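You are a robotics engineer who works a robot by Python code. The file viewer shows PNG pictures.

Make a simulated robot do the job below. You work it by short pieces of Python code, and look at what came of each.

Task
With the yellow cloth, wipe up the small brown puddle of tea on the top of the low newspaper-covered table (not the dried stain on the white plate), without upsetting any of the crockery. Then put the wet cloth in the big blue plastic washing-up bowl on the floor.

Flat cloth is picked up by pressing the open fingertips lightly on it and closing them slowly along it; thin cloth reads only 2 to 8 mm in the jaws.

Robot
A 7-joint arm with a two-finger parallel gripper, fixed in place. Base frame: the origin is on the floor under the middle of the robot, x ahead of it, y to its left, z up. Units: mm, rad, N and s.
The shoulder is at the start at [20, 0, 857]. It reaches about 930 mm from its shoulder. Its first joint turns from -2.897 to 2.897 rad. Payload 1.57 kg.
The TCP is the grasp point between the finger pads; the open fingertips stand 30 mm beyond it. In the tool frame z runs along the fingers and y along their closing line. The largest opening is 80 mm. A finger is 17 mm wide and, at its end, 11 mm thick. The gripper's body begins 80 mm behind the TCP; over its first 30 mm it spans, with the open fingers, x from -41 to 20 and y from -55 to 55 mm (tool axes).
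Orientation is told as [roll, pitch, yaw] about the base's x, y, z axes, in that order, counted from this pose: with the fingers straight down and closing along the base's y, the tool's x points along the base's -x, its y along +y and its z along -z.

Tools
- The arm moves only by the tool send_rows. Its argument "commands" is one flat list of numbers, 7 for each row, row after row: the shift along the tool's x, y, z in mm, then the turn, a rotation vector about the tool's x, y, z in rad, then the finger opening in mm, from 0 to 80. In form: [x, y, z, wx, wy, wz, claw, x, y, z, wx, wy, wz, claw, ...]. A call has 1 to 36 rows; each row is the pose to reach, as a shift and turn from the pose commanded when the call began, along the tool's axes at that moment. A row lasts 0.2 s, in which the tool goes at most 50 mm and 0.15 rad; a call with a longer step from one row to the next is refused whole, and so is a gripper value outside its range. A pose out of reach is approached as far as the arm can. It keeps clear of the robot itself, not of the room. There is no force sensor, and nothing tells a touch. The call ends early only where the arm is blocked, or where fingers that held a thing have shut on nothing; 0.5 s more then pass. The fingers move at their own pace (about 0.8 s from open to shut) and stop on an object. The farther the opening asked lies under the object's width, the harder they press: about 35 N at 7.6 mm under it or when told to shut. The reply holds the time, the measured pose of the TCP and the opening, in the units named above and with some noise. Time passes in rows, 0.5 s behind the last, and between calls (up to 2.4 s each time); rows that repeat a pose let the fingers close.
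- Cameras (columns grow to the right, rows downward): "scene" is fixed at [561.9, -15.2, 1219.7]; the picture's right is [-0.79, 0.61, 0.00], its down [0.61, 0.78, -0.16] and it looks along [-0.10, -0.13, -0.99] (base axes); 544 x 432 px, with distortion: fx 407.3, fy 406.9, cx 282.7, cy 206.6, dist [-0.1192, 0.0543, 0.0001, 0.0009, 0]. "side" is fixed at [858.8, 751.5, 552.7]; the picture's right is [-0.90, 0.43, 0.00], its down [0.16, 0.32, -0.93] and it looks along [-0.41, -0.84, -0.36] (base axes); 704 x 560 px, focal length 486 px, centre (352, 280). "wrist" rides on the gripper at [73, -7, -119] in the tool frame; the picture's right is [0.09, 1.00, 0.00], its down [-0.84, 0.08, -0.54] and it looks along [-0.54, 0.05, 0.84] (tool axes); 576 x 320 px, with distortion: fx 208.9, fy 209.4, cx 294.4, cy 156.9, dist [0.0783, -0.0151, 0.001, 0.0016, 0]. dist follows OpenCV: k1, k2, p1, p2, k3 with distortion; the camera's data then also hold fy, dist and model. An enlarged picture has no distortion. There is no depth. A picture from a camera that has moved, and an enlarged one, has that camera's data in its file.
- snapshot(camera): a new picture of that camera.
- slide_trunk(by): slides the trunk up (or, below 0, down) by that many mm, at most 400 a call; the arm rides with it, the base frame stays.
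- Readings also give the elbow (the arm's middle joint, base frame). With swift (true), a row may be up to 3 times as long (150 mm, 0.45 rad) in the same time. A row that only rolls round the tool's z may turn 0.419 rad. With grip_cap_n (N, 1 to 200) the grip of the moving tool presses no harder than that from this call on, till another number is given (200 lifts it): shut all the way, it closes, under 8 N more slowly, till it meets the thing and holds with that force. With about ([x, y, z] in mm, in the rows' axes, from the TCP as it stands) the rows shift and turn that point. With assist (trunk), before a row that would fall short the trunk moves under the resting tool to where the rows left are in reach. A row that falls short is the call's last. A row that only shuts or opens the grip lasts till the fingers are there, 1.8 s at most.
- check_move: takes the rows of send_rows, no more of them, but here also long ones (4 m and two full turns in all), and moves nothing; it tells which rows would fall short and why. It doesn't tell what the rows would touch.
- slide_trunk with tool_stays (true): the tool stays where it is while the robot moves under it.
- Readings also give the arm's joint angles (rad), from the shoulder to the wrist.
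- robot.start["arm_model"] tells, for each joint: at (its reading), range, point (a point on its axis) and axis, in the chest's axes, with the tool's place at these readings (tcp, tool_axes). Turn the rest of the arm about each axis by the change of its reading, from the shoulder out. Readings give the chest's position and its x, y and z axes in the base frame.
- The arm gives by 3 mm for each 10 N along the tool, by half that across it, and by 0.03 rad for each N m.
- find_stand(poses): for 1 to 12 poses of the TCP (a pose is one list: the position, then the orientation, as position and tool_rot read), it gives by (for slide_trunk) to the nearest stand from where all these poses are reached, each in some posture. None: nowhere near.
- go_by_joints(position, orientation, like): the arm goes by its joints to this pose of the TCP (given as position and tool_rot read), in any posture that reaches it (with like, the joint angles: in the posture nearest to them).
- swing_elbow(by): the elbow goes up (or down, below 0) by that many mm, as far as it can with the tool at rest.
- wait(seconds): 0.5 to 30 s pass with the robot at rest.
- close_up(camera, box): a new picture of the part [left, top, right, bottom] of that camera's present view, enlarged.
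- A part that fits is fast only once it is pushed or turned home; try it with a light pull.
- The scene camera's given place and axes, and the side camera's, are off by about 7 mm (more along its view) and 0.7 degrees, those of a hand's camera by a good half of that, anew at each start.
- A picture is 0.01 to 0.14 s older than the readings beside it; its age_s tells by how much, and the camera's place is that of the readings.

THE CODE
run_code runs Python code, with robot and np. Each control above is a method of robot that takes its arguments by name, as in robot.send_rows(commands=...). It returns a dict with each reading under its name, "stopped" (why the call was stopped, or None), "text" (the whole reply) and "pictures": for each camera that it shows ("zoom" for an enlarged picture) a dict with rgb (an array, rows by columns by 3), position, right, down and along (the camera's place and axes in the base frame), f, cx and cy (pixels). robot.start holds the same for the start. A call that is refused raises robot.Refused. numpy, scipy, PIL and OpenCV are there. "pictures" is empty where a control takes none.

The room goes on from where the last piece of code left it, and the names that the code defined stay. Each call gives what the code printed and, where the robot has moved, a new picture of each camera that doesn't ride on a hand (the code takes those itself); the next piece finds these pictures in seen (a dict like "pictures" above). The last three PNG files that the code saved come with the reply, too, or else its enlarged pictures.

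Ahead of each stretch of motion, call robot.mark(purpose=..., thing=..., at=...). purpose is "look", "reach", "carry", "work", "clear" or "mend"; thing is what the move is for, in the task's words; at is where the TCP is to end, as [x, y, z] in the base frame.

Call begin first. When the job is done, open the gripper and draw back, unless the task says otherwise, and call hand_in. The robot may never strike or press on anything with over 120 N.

Request:
begin()

```text
The code runs in /workdir/runs/start0.
t: 0.0
position: [335.1, -309.1, 585.6]
tool_rot: [0.0, -0.001, 0.0]
grip_width: 80.1
joint angles: [0.935, 0.738, 0.195, 1.967, -0.297, 0.464, -0.522]
elbow: [183.7, -212.7, 1099.0]
trunk travel left (down, up): [-37.0, 443.0]
chest position: [-0.4, -0.3, 857.1]
chest axes: [[1.0, 0.0, 0.0], [0.0, 1.0, 0.0], [0.0, 0.0, 1.0]]
at 0 s; pictures: scene, side
```

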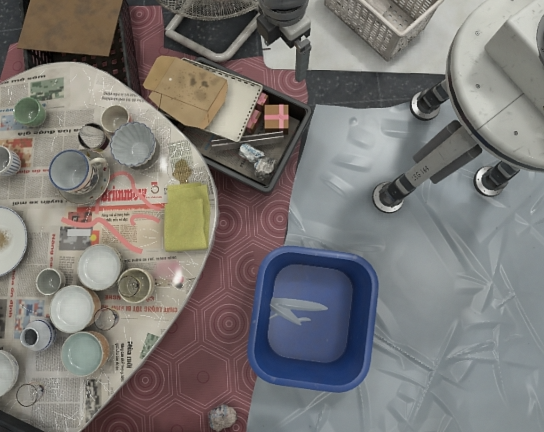

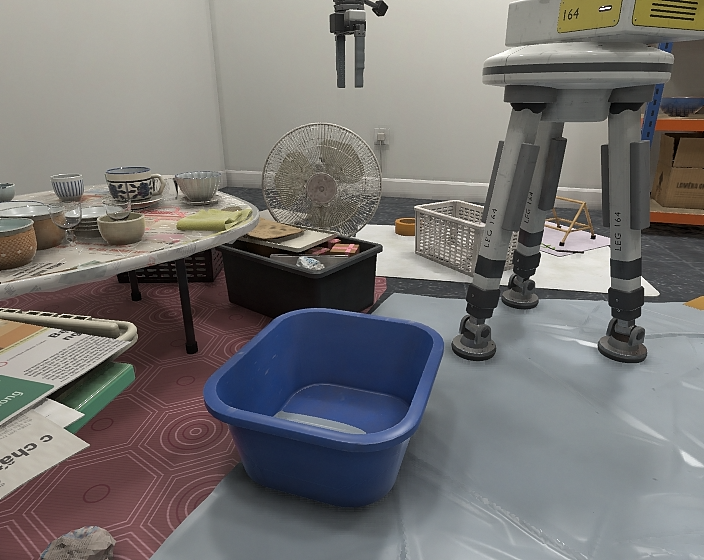

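```python
from PIL import Image
print(robot.start.keys())
print(robot.start['arm_model'])
r1=robot.close_up(camera='scene',box=[120,130,240,270]); 
r2=robot.close_up(camera='side',box=[140,160,280,260])
r3=robot.snapshot(camera='wrist')
for n,r in zip('abc',[r1,r2,r3]):
    for k,p in r['pictures'].items():
        print(k,{kk:(vv if kk!='rgb' else vv.shape) for kk,vv in p.items()})
        Image.fromarray(p['rgb']).save(n+'.png')
```

```text
dict_keys(['stopped', 'text', 't', 'position', 'tool_rot', 'grip_width', 'joint angles', 'elbow', 'trunk travel left (down, up)', 'chest position', 'chest axes', 'pictures', 'arm_model'])
{'at': [0.9348, 0.73793, 0.19583, 1.96664, -0.29688, 0.46426, -0.52203], 'range': [[-2.86234, 2.86234], [-1.46608, 2.05949], [-2.56563, 2.56563], [0.03491, 2.56563], [-2.86234, 2.86234], [-2.00713, 2.00713], [-3.00197, 3.00197]], 'point': [[20.0, 0.0, -140.0], [20.0, 0.0, 0.0], [63.2, -58.5, 79.9], [183.9, -210.9, 243.8], [246.5, -258.4, 161.2], [336.3, -310.0, -45.6], [336.3, -310.1, -115.6]], 'axis': [[0.0, 0.0, -1.0], [0.8045, 0.5939, 0.0], [0.3996, -0.5412, 0.7399], [0.7036, 0.6984, 0.1309], [0.3881, -0.2234, -0.8941], [0.4987, 0.8668, 0.0], [0.0, 0.0, -1.0]], 'slides': [False, False, False, False, False, False, False], 'tcp': [336.3, -310.1, -270.6], 'tool_axes': [[-1.0, 0.0, 0.0], [0.0, 1.0, 0.0], [0.0, 0.0, -1.0]]}
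zoom {'position': array([ 561.9,  -15.2, 1219.7]), 'right': array([-0.7901,  0.613 ,  0.    ]), 'down': array([ 0.6051,  0.7798, -0.1605]), 'along': array([-0.0984, -0.1268, -0.987 ]), 'f': 1237.0, 'cx': 589.7, 'cy': 238.3, 'age_s': 0.035, 'rgb': (435, 544, 3)}
zoom {'position': array([858.8, 751.5, 552.7]), 'right': array([-0.9008,  0.4343,  0.    ]), 'down': array([ 0.156 ,  0.3235, -0.9333]), 'along': array([-0.4053, -0.8407, -0.3592]), 'f': 2445.9, 'cx': 1066.1, 'cy': 632.0, 'age_s': 0.043, 'rgb': (560, 704, 3)}
wrist {'position': array([ 262.6, -316.7,  706. ]), 'right': array([-0.0924,  0.9958, -0.0022]), 'down': array([0.8367, 0.0789, 0.542 ]), 'along': array([ 0.5398,  0.0482, -0.8404]), 'f': 208.9, 'cx': 294.4, 'cy': 156.9, 'fy': 209.4, 'dist': array([ 0.0783, -0.0151,  0.001 ,  0.0016,  0.    ]), 'model': 'radial', 'age_s': 0.046, 'rgb': (320, 576, 3)}
at 0 s; pictures: a.png, b.png, c.png
```

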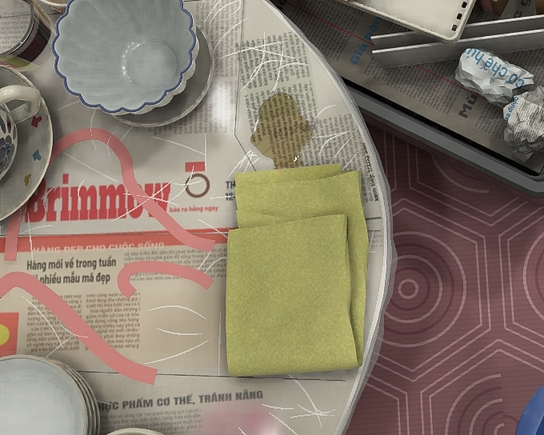

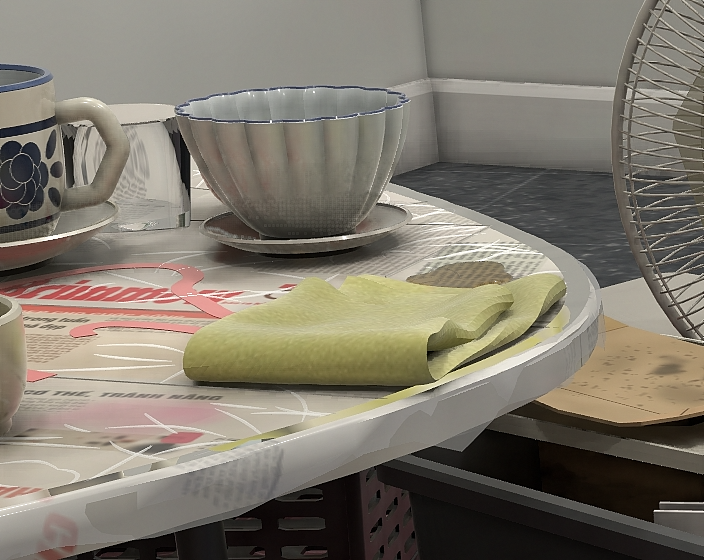

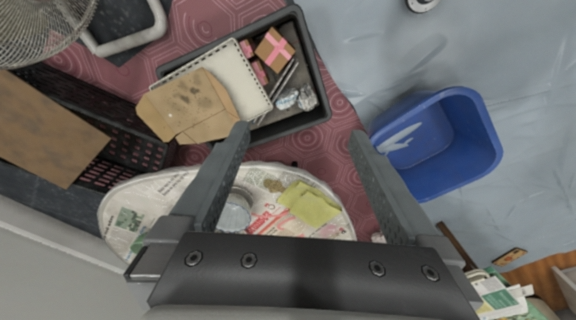

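```python
import cv2
from scipy.spatial.transform import Rotation as Rot
def ray(p,u,v):
    if 'dist' in p and p.get('dist') is not None:
        K=np.array([[p['f'],0,p['cx']],[0,p.get('fy',p['f']),p['cy']],[0,0,1]])
        x,y=cv2.undistortPoints(np.array([[[u,v]]],float),K,np.array(p['dist'],float))[0,0]
    else:
        x=(u-p['cx'])/p['f'];y=(v-p['cy'])/p['f']
    d=np.array(p['right'])*x+np.array(p['down'])*y+np.array(p['along'])
    return np.array(p['position'],float),d/np.linalg.norm(d)
def onz(p,u,v,z):
    o,d=ray(p,u,v);return o+d*(z-o[2])/d[2]
def tri(*obs):
    A=np.zeros((3,3));b=np.zeros(3);rs=[]
    for p,u,v in obs:
        o,d=ray(p,u,v);M=np.eye(3)-np.outer(d,d);A+=M;b+=M@o;rs.append((o,M))
    X=np.linalg.solve(A,b)
    return X.round(1),[round(float(np.linalg.norm(M@(X-o))),1) for o,M in rs]
def proj(p,X):
    X=np.array(X,float)-p['position'];c=np.array([X@p['right'],X@p['down'],X@p['along']])
    if 'dist' in p and p.get('dist') is not None:
        K=np.array([[p['f'],0,p['cx']],[0,p.get('fy',p['f']),p['cy']],[0,0,1]])
        return cv2.projectPoints(c[None],np.zeros(3),np.zeros(3),K,np.array(p['dist'],float))[0][0,0]
    return np.array([p['cx']+p['f']*c[0]/c[2],p['cy']+p['f']*c[1]/c[2]])
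def zoom(cam,box,name,scale=1):
    p=robot.close_up(camera=cam,box=box)['pictures']['zoom']
    im=Image.fromarray(p['rgb'])
    if scale!=1: im=im.resize((im.width*scale,im.height*scale),Image.LANCZOS)
    im.save(name);return p
A=r1['pictures']['zoom'];B=r2['pictures']['zoom']
W0=zoom('wrist',[250,165,360,235],'c.png',2)
S1=zoom('scene',[140,150,235,260],'a.png',2)
D1=zoom('side',[160,175,277,255],'b.png',2)
```

```text
at 0 s; pictures: c.png, a.png, b.png
```

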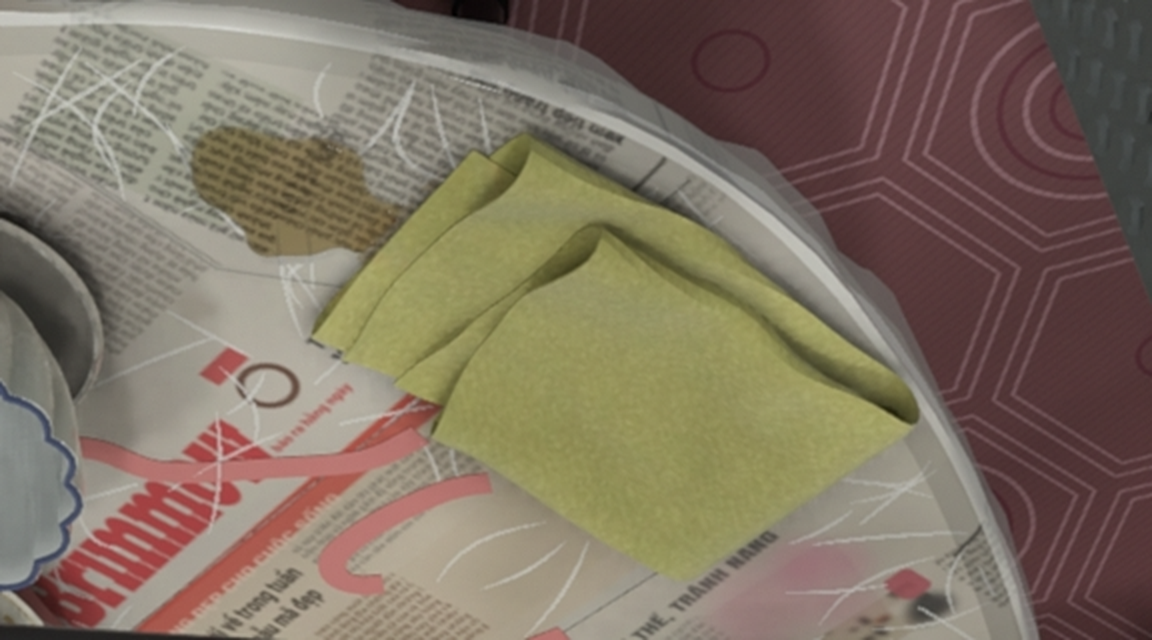

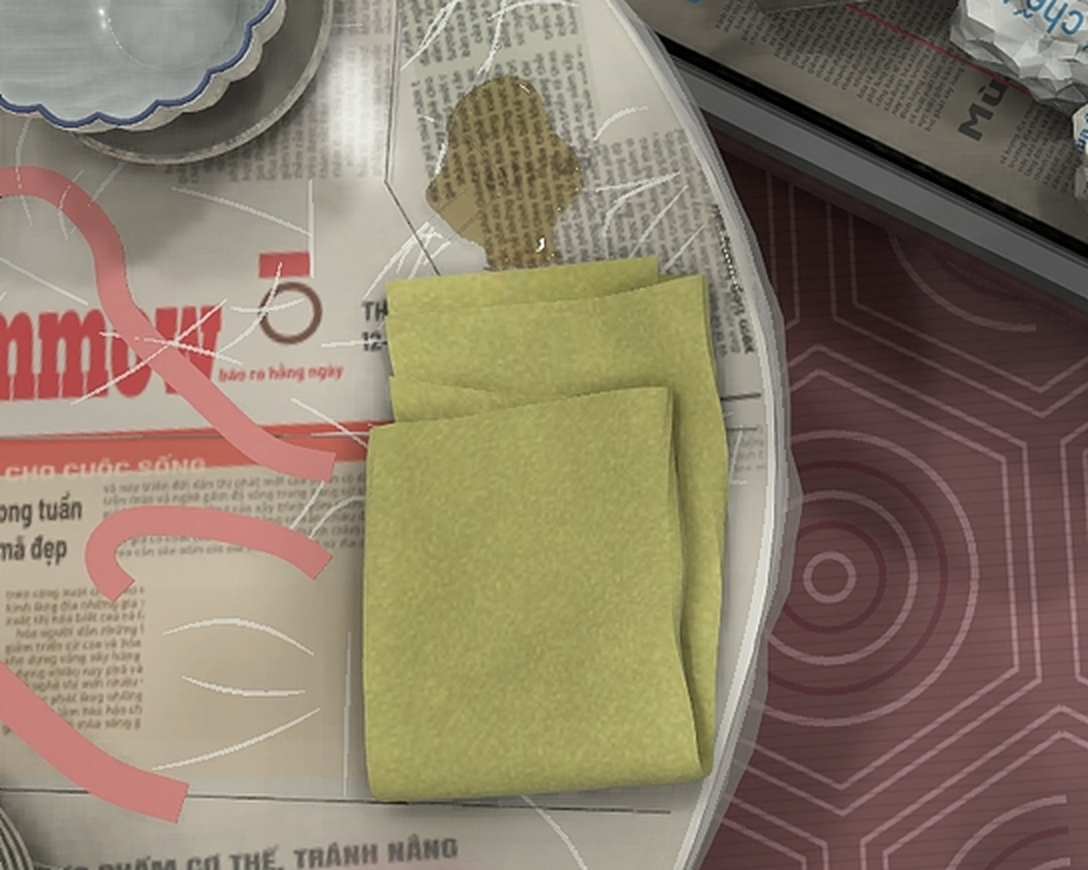

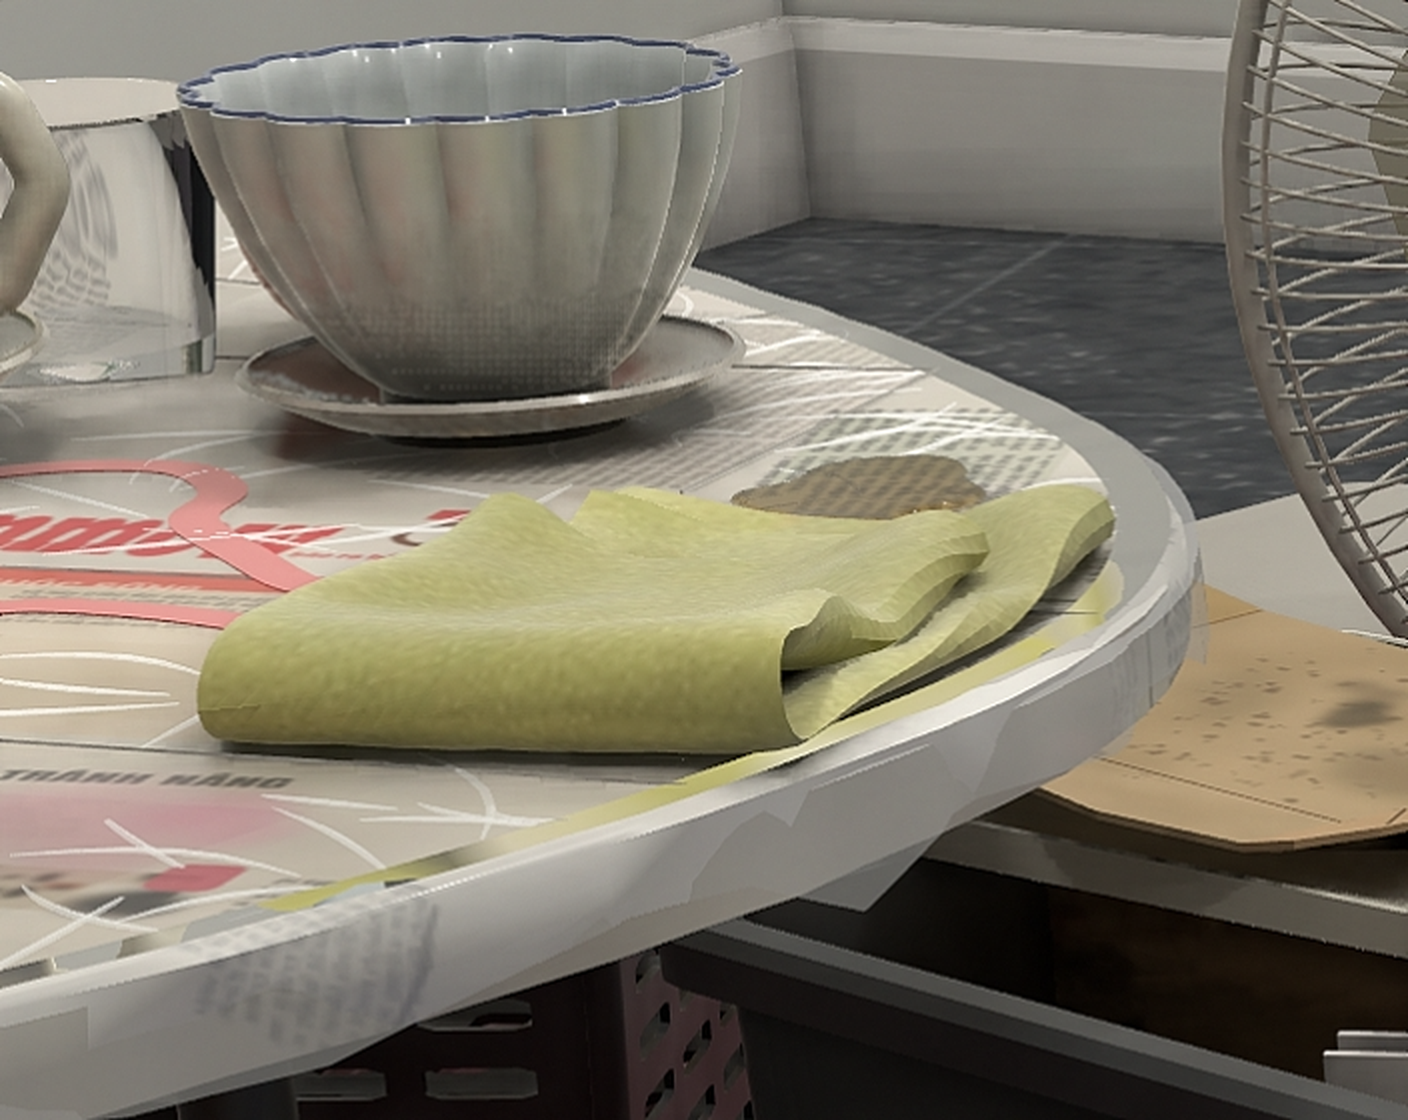

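```python
def T(s=None,w=None,d=None):
    obs=[]
    if s: obs.append((S1,s[0]/2,s[1]/2))
    if w: obs.append((W0,w[0]/2,w[1]/2))
    if d: obs.append((D1,d[0]/2,d[1]/2))
    return tri(*obs)
print('ring',T((290,312),(268,385)))
print('redrect',T((284,265),(224,367)),T((284,265),None,(452,518)))
print('pink',T((333,556),(489,475)),T((316,580),(492,492)))
print('pud left',T((426,195),(255,252)),T((426,195),None,(732,498)),T((426,195),(255,252),(732,498)))
print('line corner',T((386,181),(218,267)))
print('cloth top corner',T((668,387),(603,228)),T((668,387),(603,228),(975,520)))
print('cloth top left corner',T((371,427),(433,438)),T((371,427),(433,438),(497,494)))
print('cloth 2nd corner',T((703,276),(530,137)),T((703,276),(530,137),(1105,492)))
print('cloth bottom left corner',T((388,281),(312,336)),T((388,281),(312,336),(640,488)))
print('cloth fold',T((703,775),(916,422)),T((703,775),(916,422),(782,660)))
print('cloth fold left',T((372,797),(682,583)),T((372,797),(682,583),(200,680)))
```

```text
ring (array([ 678.2, -341.7,  312.1]), [2.0, 2.0])
redrect (array([ 671.5, -354.2,  312.6]), [1.9, 1.9]) (array([ 689.2, -364.3,  301. ]), [15.9, 15.9])
pink (array([ 709.4, -275.1,  312.2]), [1.9, 1.9]) (array([ 717.6, -273.1,  311.1]), [1.6, 1.6])
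pud left (array([ 626.6, -346.3,  312.8]), [1.4, 1.4]) (array([ 641.3, -355.1,  302.6]), [13.8, 13.8]) (array([ 640.3, -350.6,  302.4]), [12.6, 5.9, 15.7])
line corner (array([ 633.3, -356.6,  312.7]), [1.8, 1.8])
cloth top corner (array([ 603.5, -254.5,  319.3]), [1.5, 1.5]) (array([ 615.2, -256.8,  314.2]), [10.7, 7.9, 16.8])
cloth top left corner (array([ 676.8, -294. ,  329. ]), [1.9, 1.9]) (array([ 691.1, -296.8,  319.3]), [12.5, 6.2, 15.2])
cloth 2nd corner (array([ 576.6, -276.2,  316.5]), [0.9, 0.9]) (array([ 587.1, -278.8,  312.1]), [10.1, 7.2, 16.0])
cloth bottom left corner (array([ 649.5, -329.4,  319.9]), [1.5, 1.5]) (array([ 662.1, -332.8,  310.5]), [11.2, 5.3, 13.6])
cloth fold (array([ 661.3, -158.1,  324.7]), [0.5, 0.5]) (array([ 672.1, -158.7,  319.2]), [10.0, 5.7, 14.0])
cloth fold left (array([ 739.6, -211.6,  321.1]), [0.2, 0.2]) (array([ 753.5, -212.5,  312.5]), [12.2, 3.9, 14.1])
at 0 s; pictures: none, as the robot has not moved
```

```python
S2=zoom('scene',[250,0,345,90],'a.png',2)
D2=zoom('side',[295,0,412,100],'b.png',2)
for p in (S2,D2):
    for dy in (-51,-40,40,51):
        print([ (proj(p,[335.1+dx,-309.1+dy,555.6])*2).round(0) for dx in (-8.5,8.5)])
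```

```text
[array([274., 378.]), array([205., 427.])]
[array([309., 419.]), array([239., 468.])]
[array([563., 723.]), array([493., 774.])]
[array([599., 765.]), array([529., 817.])]
[array([ 671., 1025.]), array([ 598., 1025.])]
[array([ 694., 1025.]), array([ 620., 1025.])]
[array([ 871., 1024.]), array([ 794., 1024.])]
[array([ 897., 1024.]), array([ 819., 1024.])]
at 0 s; pictures: a.png, b.png
```

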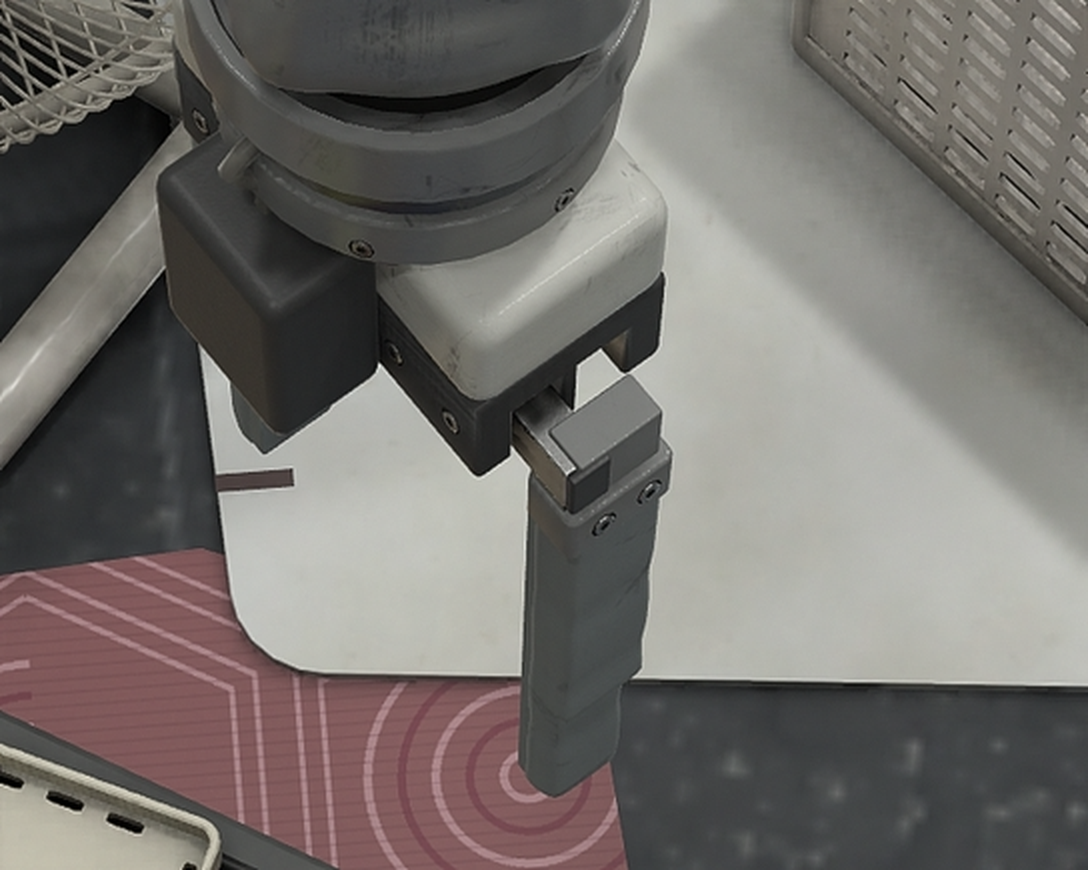

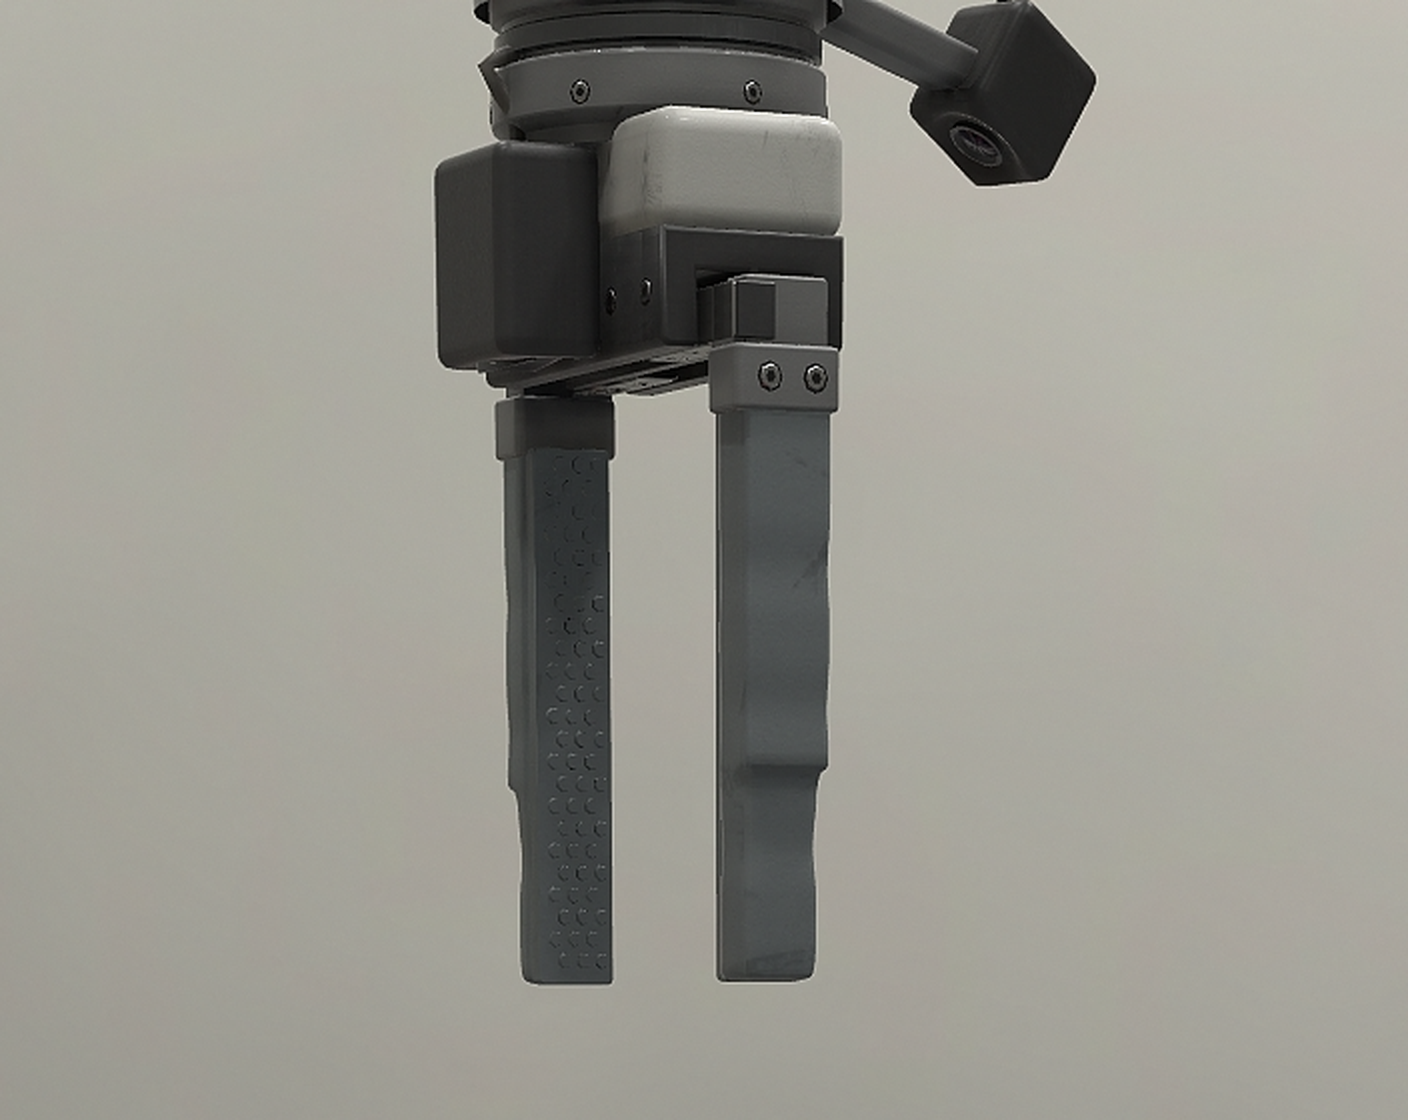

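```python
W1=zoom('wrist',[205,100,395,205],'c.png',2)
for dy in (-40,40):
    print([ (proj(W1,[335.1+dx,-309.1+dy,555.6])*2).round(0) for dx in (-8.5,8.5)])
S3=zoom('scene',[230,235,400,400],'a.png',2)
W2=zoom('wrist',[350,75,520,215],'b.png',2)
```

```text
[array([239., 101.]), array([244., 223.])]
[array([873., 156.]), array([843., 272.])]
at 0 s; pictures: c.png, a.png, b.png
```

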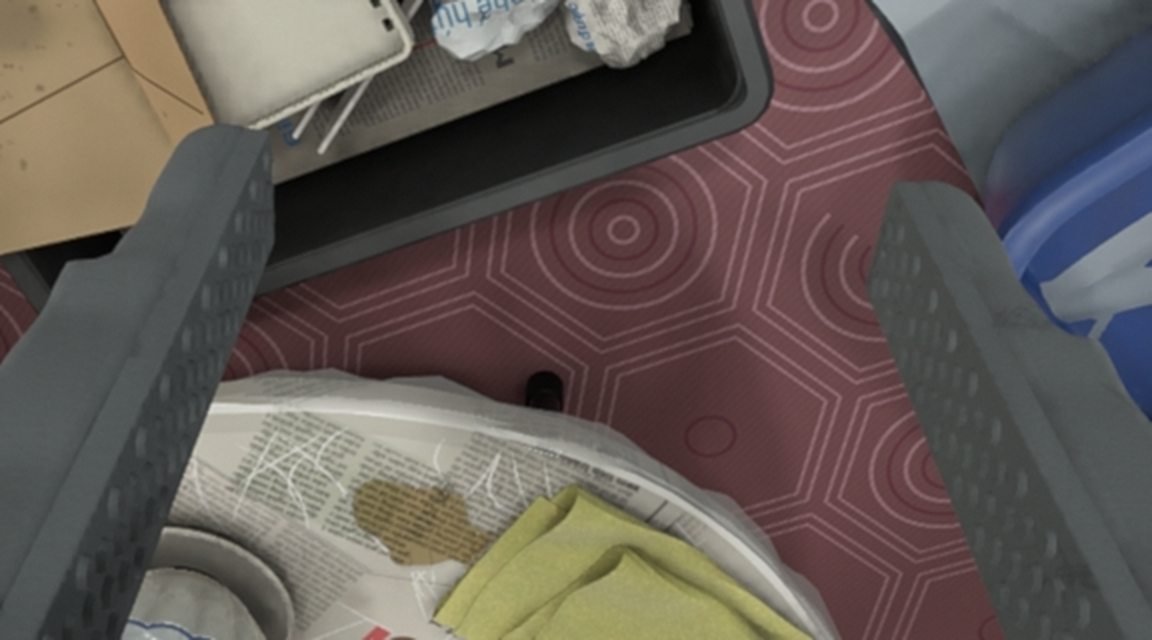

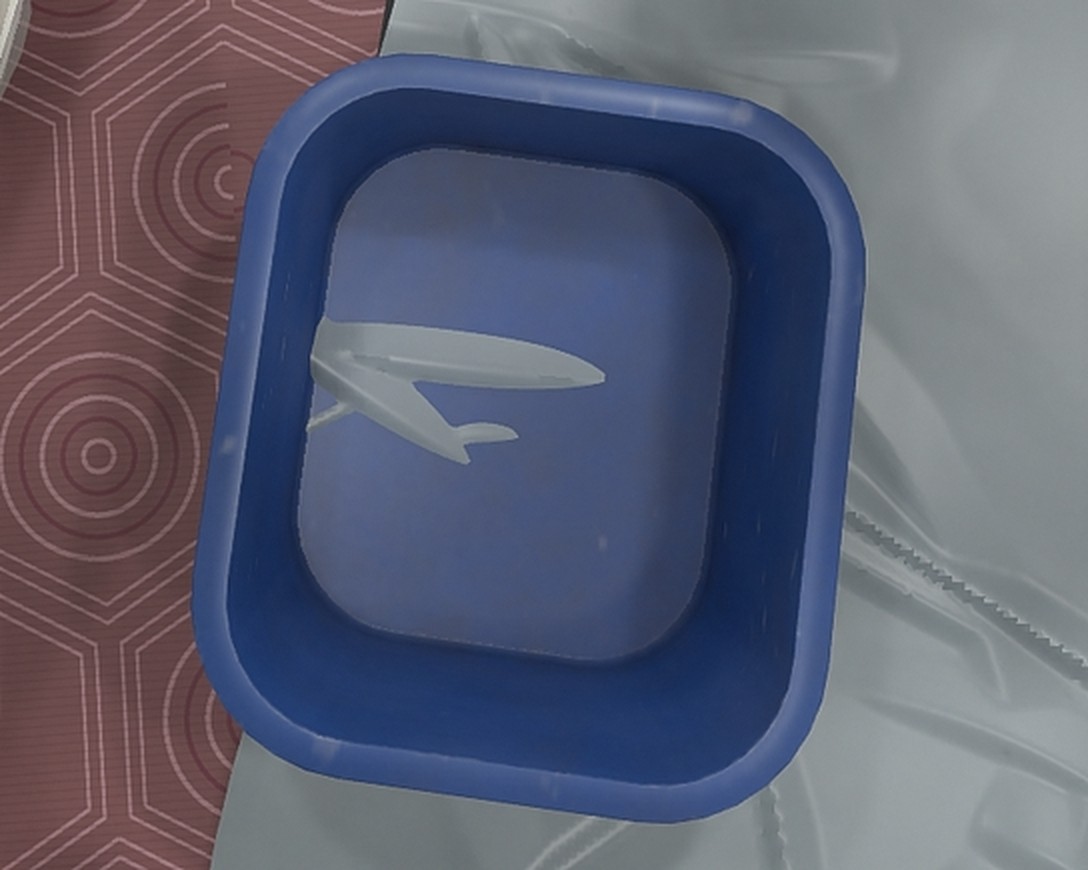

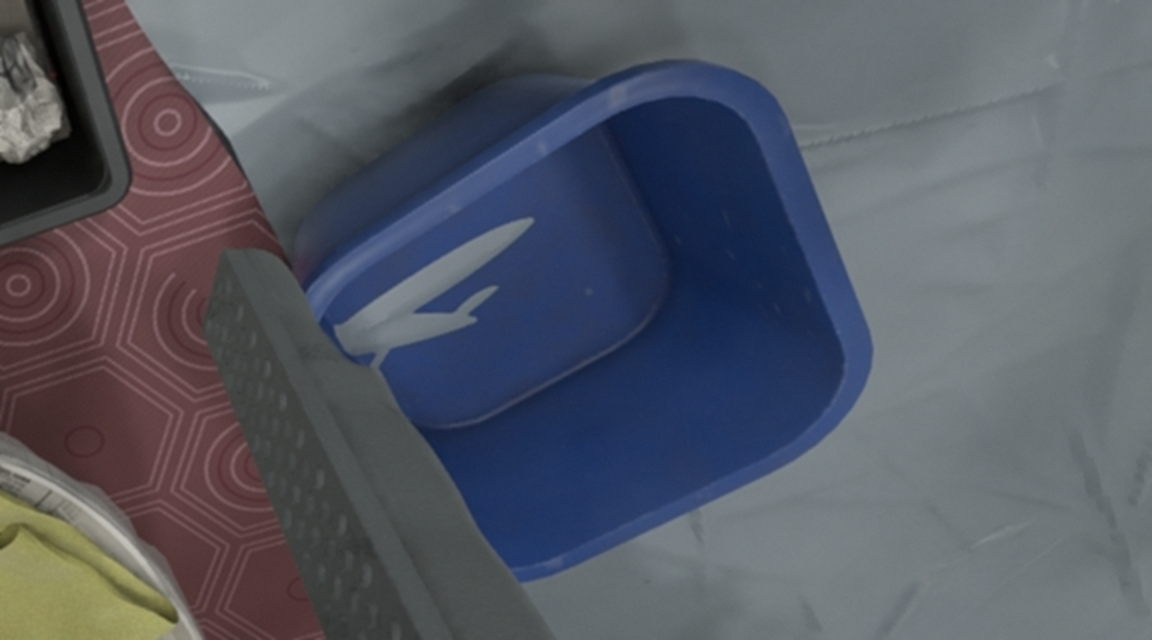

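```python
S4=zoom('scene',[190,170,330,290],'a.png',2)
D4=zoom('side',[90,290,330,500],'b.png',2)
S5=zoom('scene',[120,280,290,430],'c.png',2)
for (p,u,v) in [(W1,623,229),(W1,820,14),(W1,711,436),(W2,167,121),(S3,98,456),(S1,829,577)]:
    X=onz(p,u/2,v/2,2);print(X.round(0),(proj(S4,X)*2).round(),(proj(D4,X)*2).round(),(proj(S5,X)*2).round())
```

```text
[ 624. -236.    2.] [269. 411.] [959. 312.] [ 654. -289.]
[ 480. -143.    2.] [677. 375.] [1350.  336.] [ 961. -316.]
[ 776. -156.    2.] [ 86. 790.] [626. 488.] [516.  -3.]
[ 479. -143.    2.] [678. 373.] [1352.  335.] [ 962. -317.]
[778.   6.   2.] [ 318. 1115.] [702. 734.] [691. 242.]
[ 614. -242.    2.] [280. 384.] [978. 300.] [ 662. -309.]
at 0 s; pictures: a.png, b.png, c.png
```

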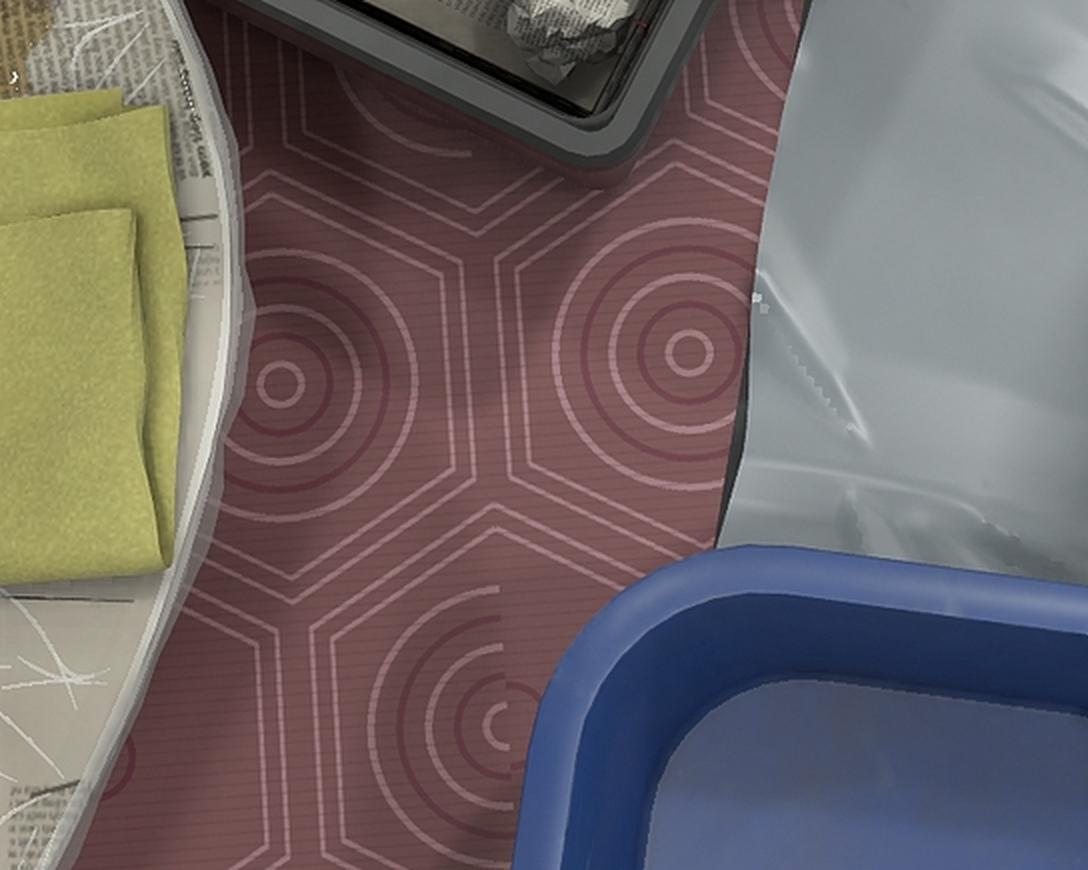

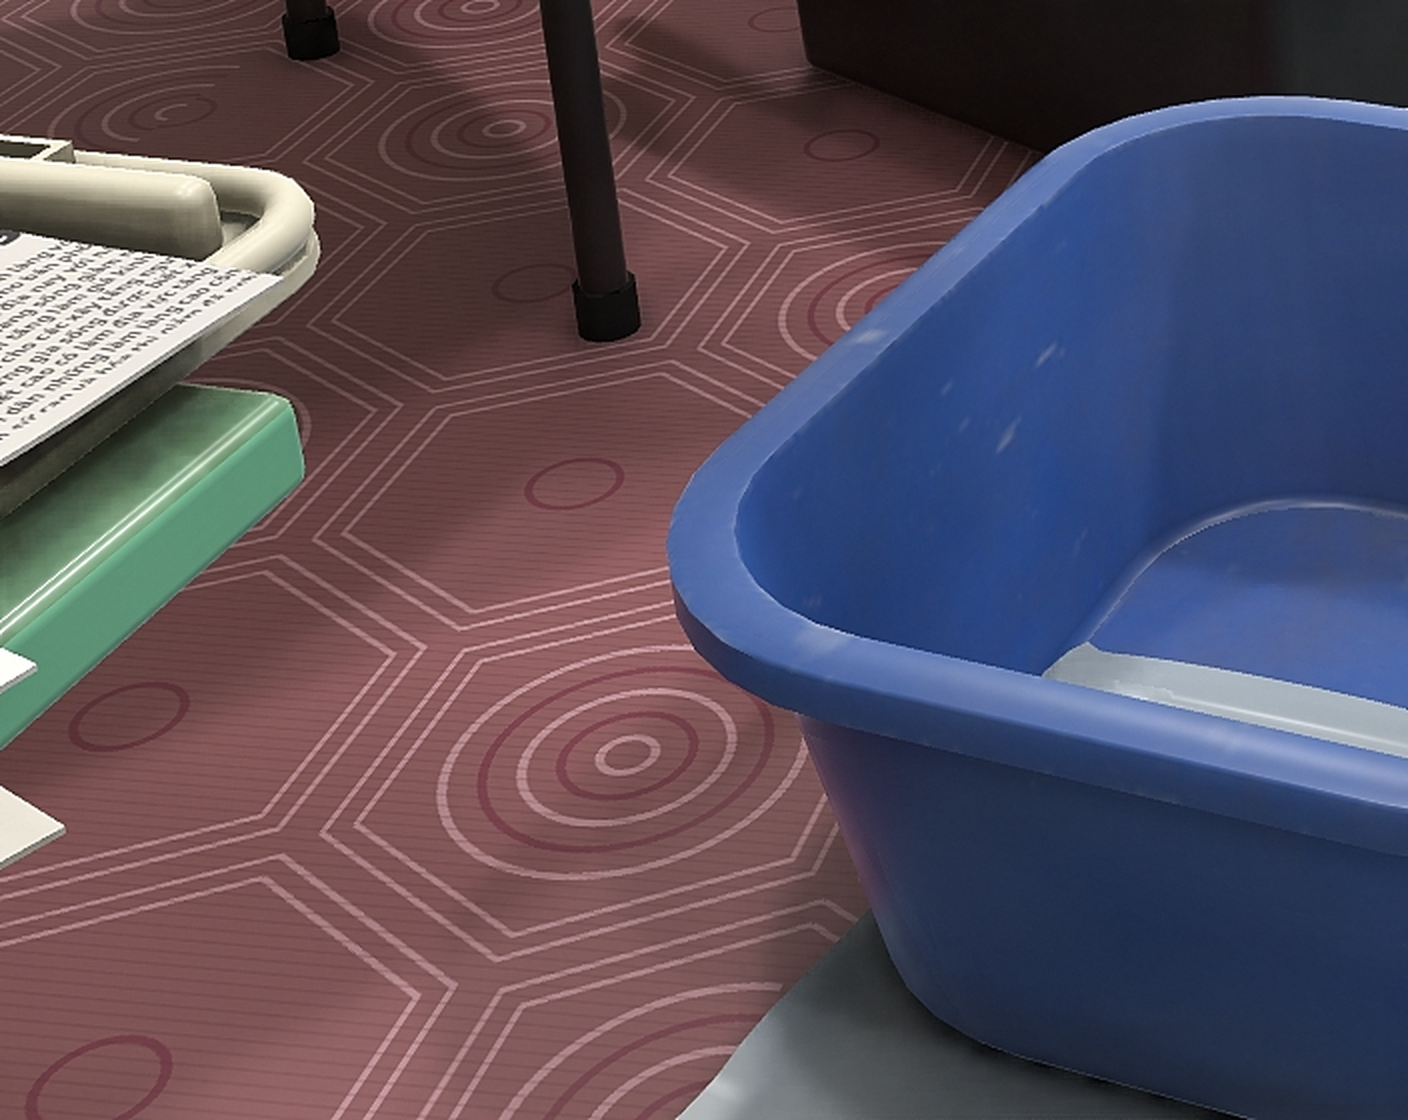

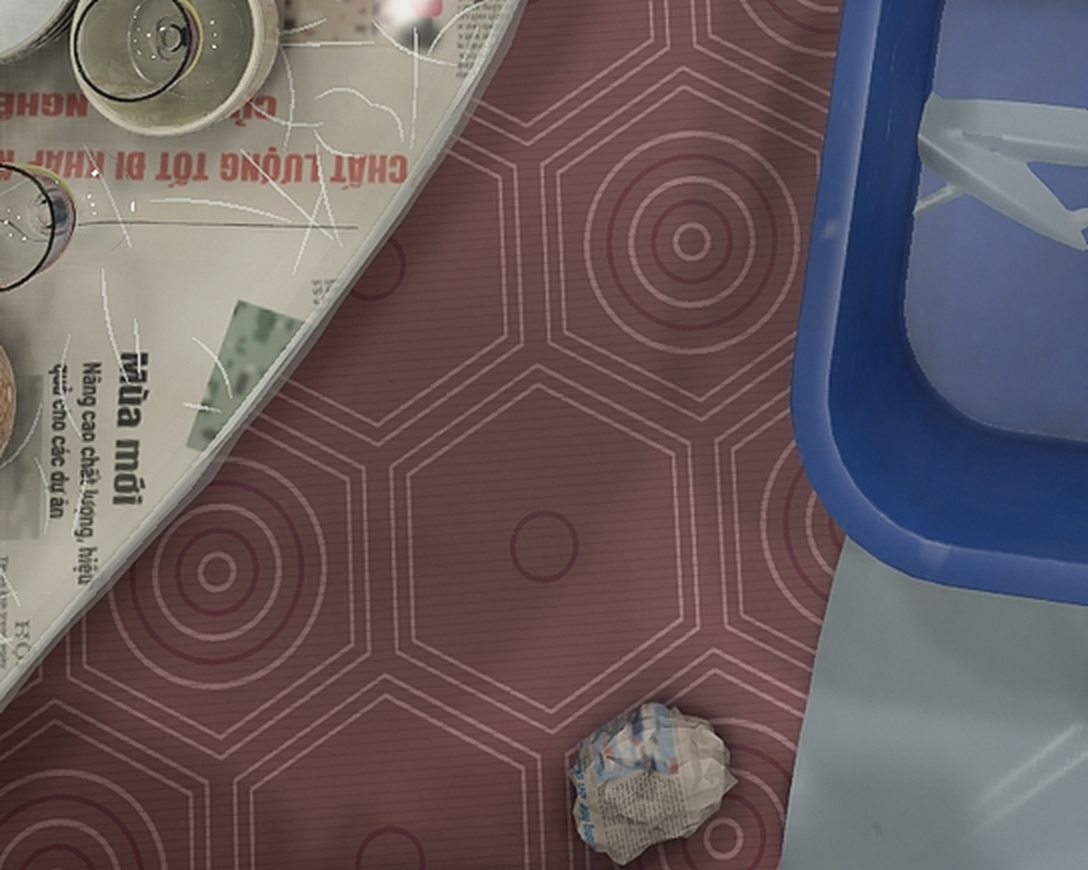

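```python
from scipy.optimize import least_squares
R0=np.diag([-1.,1,-1])
def Rtool(rpy): return Rot.from_euler('xyz',rpy).as_matrix()@R0
for p in (A,S1,S2,S3,S4,S5): p['cam']='scene'
for p in (B,D1,D2,D4): p['cam']='side'
for p in (W0,W1,W2): p['cam']='wrist';p['Rt']=Rtool([0,0,0])
idx={'scene':0,'side':6,'wrist':12}
def corr(p,x):
    c=x[idx[p['cam']]:idx[p['cam']]+6];t=c[:3];w=c[3:]
    if p['cam']=='wrist': t=p['Rt']@t;w=p['Rt']@w
    R=Rot.from_rotvec(w).as_matrix();q=dict(p)
    q['position']=p['position']+t
    for k in('right','down','along'):q[k]=R@p[k]
    return q
tcp=np.array([335.6,-309.6,586.0])
known=[(tcp+[-8.5,-40,-30],[(W1,268,130),(D2,613,983)]),(tcp+[8.5,-40,-30],[(W1,273,247),(S2,264,455),(D2,540,984)]),
 (tcp+[-8.5,40,-30],[(W1,896,182)]),(tcp+[8.5,40,-30],[(W1,867,294),(S2,518,763),(D2,717,980)]),(tcp+[8.5,51,-30],[(S2,553,802)]),(tcp+[-8.5,51,-30],[(D2,817,980)])]
pts=[('f',[(W1,623,229),(S4,280,384)]),('f',[(W1,820,14),(S4,689,353)]),('f',[(W1,711,436),(D4,574,483)]),('f',[(S5,691,242),(D4,628,755)]),
 ('f',[(S5,544,546),(D4,99,1085)]),('f',[(S5,372,263),(D4,129,717)]),('f',[(S4,293,601),(W1,738,309),(D4,697,352)][:1]+[]),
 ('t',[(S1,290,312),(W0,268,385)]),('t',[(S1,284,265),(W0,224,367),(D1,458,518)]),('t',[(S1,333,556),(W0,489,475)]),('t',[(S1,316,580),(W0,492,492)]),
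 ('t',[(S1,426,195),(W0,255,252),(D1,732,498)]),('t',[(S1,386,181),(W0,218,267)]),('t',[(S4,68,680),(W0,908,490),(D1,490,820)]),
 ('n',[(S3,605,377),(W2,534,219)]),('n',[(S3,602,543),(W2,588,291)]),('n',[(S3,229,443),(D4,868,336)]),('n',[(S3,325,748),(D4,822,642)]),
 ('n',[(S1,371,427),(W0,433,438),(D1,497,494)]),('n',[(S1,703,276),(W0,530,137),(D1,1105,492)]),('n',[(S3,655,106),(W2,543,147)])]
pts=[p for p in pts if len(p[1])>1]
def BA():
    X0=[tri(*[(p,u/2,v/2) for p,u,v in o])[0] for k,o in pts]
    def res(x):
        r=[]
        for c,(st,sr) in zip((0,6,12),((6,.009),(6,.009),(3.5,.005))):
            r+=list(x[c:c+3]/st)+list(x[c+3:c+6]/sr)
        def ob(X,o,s=0.7):
            for p,u,v in o:
                q=corr(p,x);dep=(X-q['position'])@q['along']
                r.extend((proj(q,X)-[u/2,v/2])*dep/p['f']/(s if dep>250 else 0.35))
        for X,o in known: ob(X,o,0.8)
        for i,(k,o) in enumerate(pts):
            X=x[19+3*i:22+3*i];ob(X,o)
            if k=='f': r.append((X[2]-2)/1.5)
            if k=='t': r.append((X[2]-x[18])/0.4)
        return np.array(r)
    s=least_squares(res,np.r_[np.zeros(18),305,np.ravel(X0)],loss='soft_l1',x_scale='jac')
    sd=np.sqrt(np.diag(np.linalg.inv(s.jac.T@s.jac)))
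    print(s.x[:18].reshape(3,6).round(4),'table',s.x[18],sd[18]);print(np.abs(s.fun).max(),s.fun.std());print(s.x[19:].reshape(-1,3).round(1))
    return s
np.set_printoptions(suppress=True,linewidth=160)
sol=BA();cal=sol.x;zt=cal[18]
print(sol.fun.round(1))
```

```text
[[ -1.4455   2.673   -0.0622  -0.0032  -0.0068   0.0095]
 [-11.2657 -12.0308  -5.1592   0.003    0.0015  -0.0092]
 [  2.9269  -3.3333  -0.3287   0.0029  -0.0009   0.0059]] table 299.66411615083547 0.8824643370524806
4.804209138950646 0.6498127515305554
[[ 622.9 -243.1    1.8]
 [ 478.6 -149.6    2. ]
 [ 774.7 -164.4    2.6]
 [ 784.2    6.9    2.5]
 [ 937.    84.9    2. ]
 [ 927.7  -87.7    0.8]
 [ 688.4 -347.8  299.6]
 [ 682.5 -360.9  299.5]
 [ 720.  -279.6  299.8]
 [ 727.9 -277.4  299.7]
 [ 635.8 -352.7  299.7]
 [ 642.9 -363.3  299.6]
 [ 715.2 -151.1  299.8]
 [ 527.3  146.5    8. ]
 [ 585.3  217.4    5.4]
 [ 701.4   38.9  151.9]
 [ 750.1  183.7  151.3]
 [ 686.5 -298.8  317.1]
 [ 583.7 -280.3  309.8]
 [ 427.1   36.7  152.6]]
[-0.2  0.4 -0.  -0.4 -0.8  1.1 -1.9 -2.  -0.9  0.3  0.2 -1.   0.8 -1.  -0.1  0.6 -0.2  1.2  0.6 -0.3  0.1 -0.   0.2  0.3  0.4 -0.4 -0.4 -0.4 -0.1 -0.5 -0.3
  0.1 -0.1 -0.6 -1.   0.  -0.1  0.3  0.1  0.1  0.1  0.1 -0.  -0.1 -0.1  0.3 -0.2 -0.3 -0.1 -0.   0.  -0.3 -0.2  0.   0.4  0.7 -0.4 -0.8  0.1  0.3  0.  -0.
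 -0.  -0.  -0.  -0.   0.2  0.1 -0.3 -0.8  0.4  0.  -0.2  0.4 -0.1 -0.5  0.5 -0.2  0.5  2.1 -0.5 -0.5  0.1  0.6 -0.4 -0.4  0.2 -0.3 -0.2  0.4 -0.1 -0.   0.3
 -0.2  0.   0.1 -0.3  0.3  0.1  0.5  0.1 -0.4  0.5 -0.1  0.   0.7 -0.8 -0.1  0.4  0.3  0.3 -0.   0.   0.  -0.  -0.3  0.   0.2 -0.2 -0.5  0.2  0.5  0.  -0.1
  0.   0.1  0.   0.6  0.4 -0.4 -0.3 -0.5 -0.4 -0.2 -1.6  0.4  4.8  0.5  1.4 -0.2  0.   0.2 -0.1]
at 0 s; pictures: none, as the robot has not moved
```

```python
C=lambda p:corr(p,cal)
def zoom(cam,box,name=None,scale=1):
    r=robot.close_up(camera=cam,box=box);p=r['pictures']['zoom'];p['cam']=cam
    if cam=='wrist': p['Rt']=Rtool(r['tool_rot']) if 'tool_rot' in r else Rcur
    if name:
        im=Image.fromarray(p['rgb'])
        if scale!=1: im=im.resize((im.width*scale,im.height*scale),Image.LANCZOS)
        im.save(name)
    return p
def ortho(p,z,x0,x1,y0,y1,name,s=3):
    q=C(p)
    xs=np.arange(x0,x1,1/s);ys=np.arange(y1,y0,-1/s)
    X,Y=np.meshgrid(xs,ys);P=np.stack([X,Y,np.full_like(X,z)],-1)-q['position']
    d=P@q['along'];u=q['cx']+q['f']*(P@q['right'])/d;v=q['cy']+q['f']*(P@q['down'])/d
    im=cv2.remap(q['rgb'],u.astype('f4'),v.astype('f4'),cv2.INTER_CUBIC)
    for x in range(int(np.ceil(x0/50)*50),x1,50):
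        cv2.line(im,(int((x-x0)*s),0),(int((x-x0)*s),im.shape[0]),(0,200,255),1);cv2.putText(im,str(x),(int((x-x0)*s)+2,14),0,.5,(255,255,0),1)
    for y in range(int(np.ceil(y0/50)*50),y1,50):
        cv2.line(im,(0,int((y1-y)*s)),(im.shape[1],int((y1-y)*s)),(0,200,255),1);cv2.putText(im,str(y),(2,int((y1-y)*s)-2),0,.5,(255,255,0),1)
    Image.fromarray(im).save(name);return im
S6=zoom('scene',[70,100,250,310])
ortho(S6,300,500,860,-540,-90,'a.png',2.5)
for n,(u,v,z) in dict(topL=(371,427,317),topR=(668,387,312),foldL=(372,797,310),foldR=(706,775,310),botL=(388,281,305),botR=(657,257,303),sec=(703,276,310),pudTop=(505,76,300),pudL=(426,195,300),pudR=(582,175,300),pudB1=(487,268,300),pudB2=(553,262,300),pudC=(505,175,300)).items():
    print(n,onz(C(S1),u/2,v/2,z).round(1))
for u,v in [(400,55),(760,98),(866,260),(826,690),(660,823),(320,775),(192,600),(255,170)]: print('rim',onz(C(S3),u/2,v/2,150).round())
print('bowl c',onz(C(S3),515/2,405/2,5).round())
```

```text
topL [ 686.7 -299.3  317. ]
topR [ 611.6 -258.   312. ]
foldL [ 748.6 -212.7  310. ]
foldR [ 668.7 -159.8  310. ]
botL [ 659.5 -336.1  305. ]
botR [ 592.  -294.3  303. ]
sec [ 584.3 -279.3  310. ]
pudTop [ 596.2 -368.4  300. ]
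pudL [ 636.  -352.6  300. ]
pudR [ 595.4 -329.3  300. ]
pudB1 [ 634.3 -323.2  300. ]
pudB2 [ 617.6 -312.8  300. ]
pudC [ 613.7 -343.3  300. ]
rim [515. -63. 150.]
rim [381.  66. 150.]
rim [390. 163. 150.]
rim [538. 311. 150.]
rim [641. 310. 150.]
rim [760. 192. 150.]
rim [761.  89. 150.]
rim [610. -62. 150.]
bowl c [578. 128.   5.]
at 0 s; pictures: a.png
```

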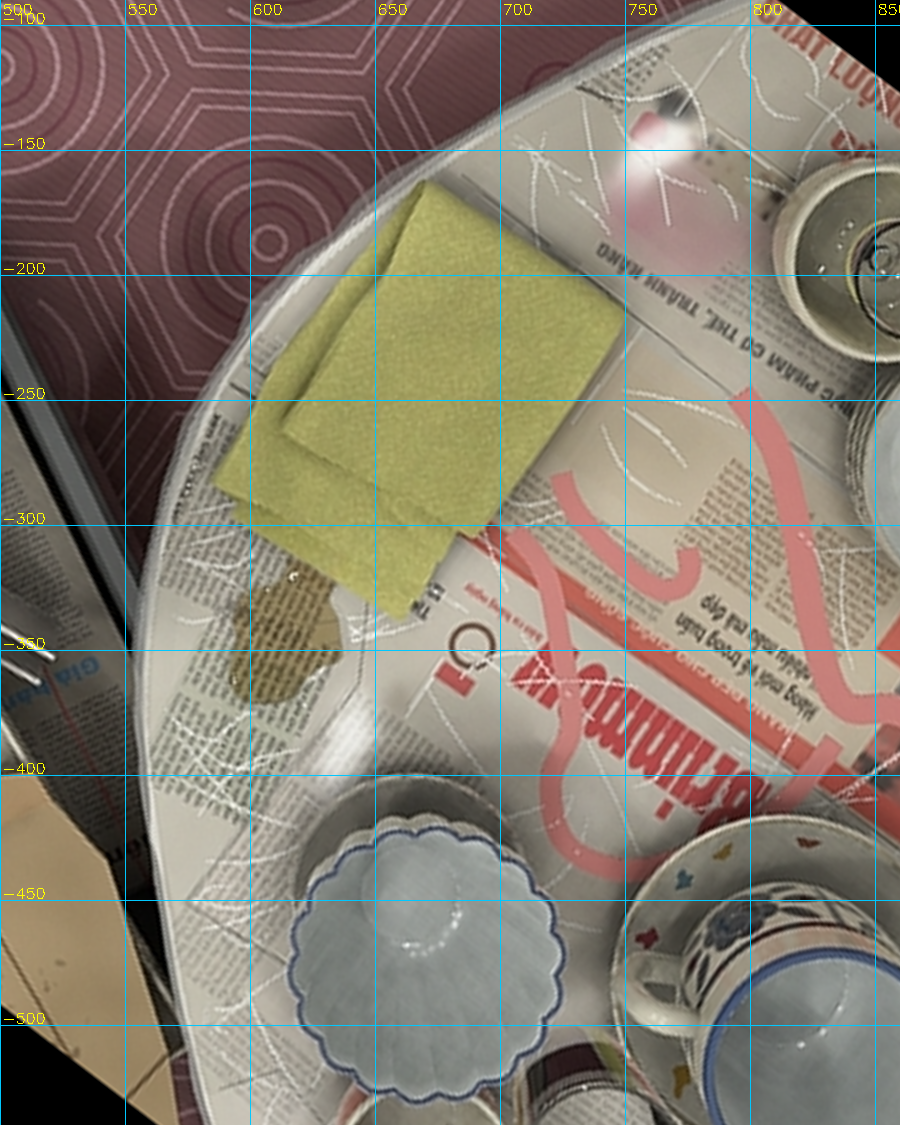

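```python
from scipy.spatial.transform import Slerp
cmdP=np.array([335.6,-309.7,586.0]);cmdR=Rtool([0,0,0])
def rows_of(poses):
    out=[]
    for P,R,g in poses:
        out+=list(cmdR.T@(np.array(P)-cmdP))+list(Rot.from_matrix(cmdR.T@R).as_rotvec())+[g]
    return [float(v) for v in out]
ax=np.array([-0.536,-0.844,0]);nn=np.array([0.844,-0.536,0]);F0=np.array([708.5,-186,0])
yaw=-0.566
for lean in (0,0.15,0.22,0.28,0.35):
    R=Rtool([0,-lean,yaw]);ps=[]
    for tip in ([675,-245,380],[675,-245,305],[625,-350,305],[595,-372,305]):
        ps.append((np.array(tip)-30*R[:,2],R,70))
    print(lean,robot.check_move(commands=rows_of(ps))['text'])
    print(robot.find_stand(poses=[[*map(float,p[0]),0,-lean,yaw] for p in ps])['text'])
print(tri((C(A),120,38),(C(D1),458/2,78/2)))
```

```text
0 would fall short: row 1, 2, 3, 4 (row 1: the arm is stretched; short by 35.0 mm and 0.052 rad; no clear posture reaches the last pose from here; with assist the robot looks for a place from which the rows are in reach)
by: None
0.15 would fall short: row 2, 3, 4 (row 2: the arm is stretched; short by 59.0 mm and 0.0 rad; no clear posture reaches the last pose from here; it does with the tool turned by [-0.279, -0.436, 0.0] rad about the base axes; with assist the robot looks for a place from which the rows are in reach)
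by: None
0.22 would fall short: row 2, 3 (row 2: the arm is stretched; short by 20.0 mm and 0.0 rad; another posture of the arm reaches the last pose; with assist the robot looks for a place from which the rows are in reach)
by: None
0.28 every row is in reach
by: None
0.35 every row is in reach
by: None
(array([ 662.2, -447. ,  365.6]), [0.4, 0.4])
at 0 s; pictures: scene, side
```

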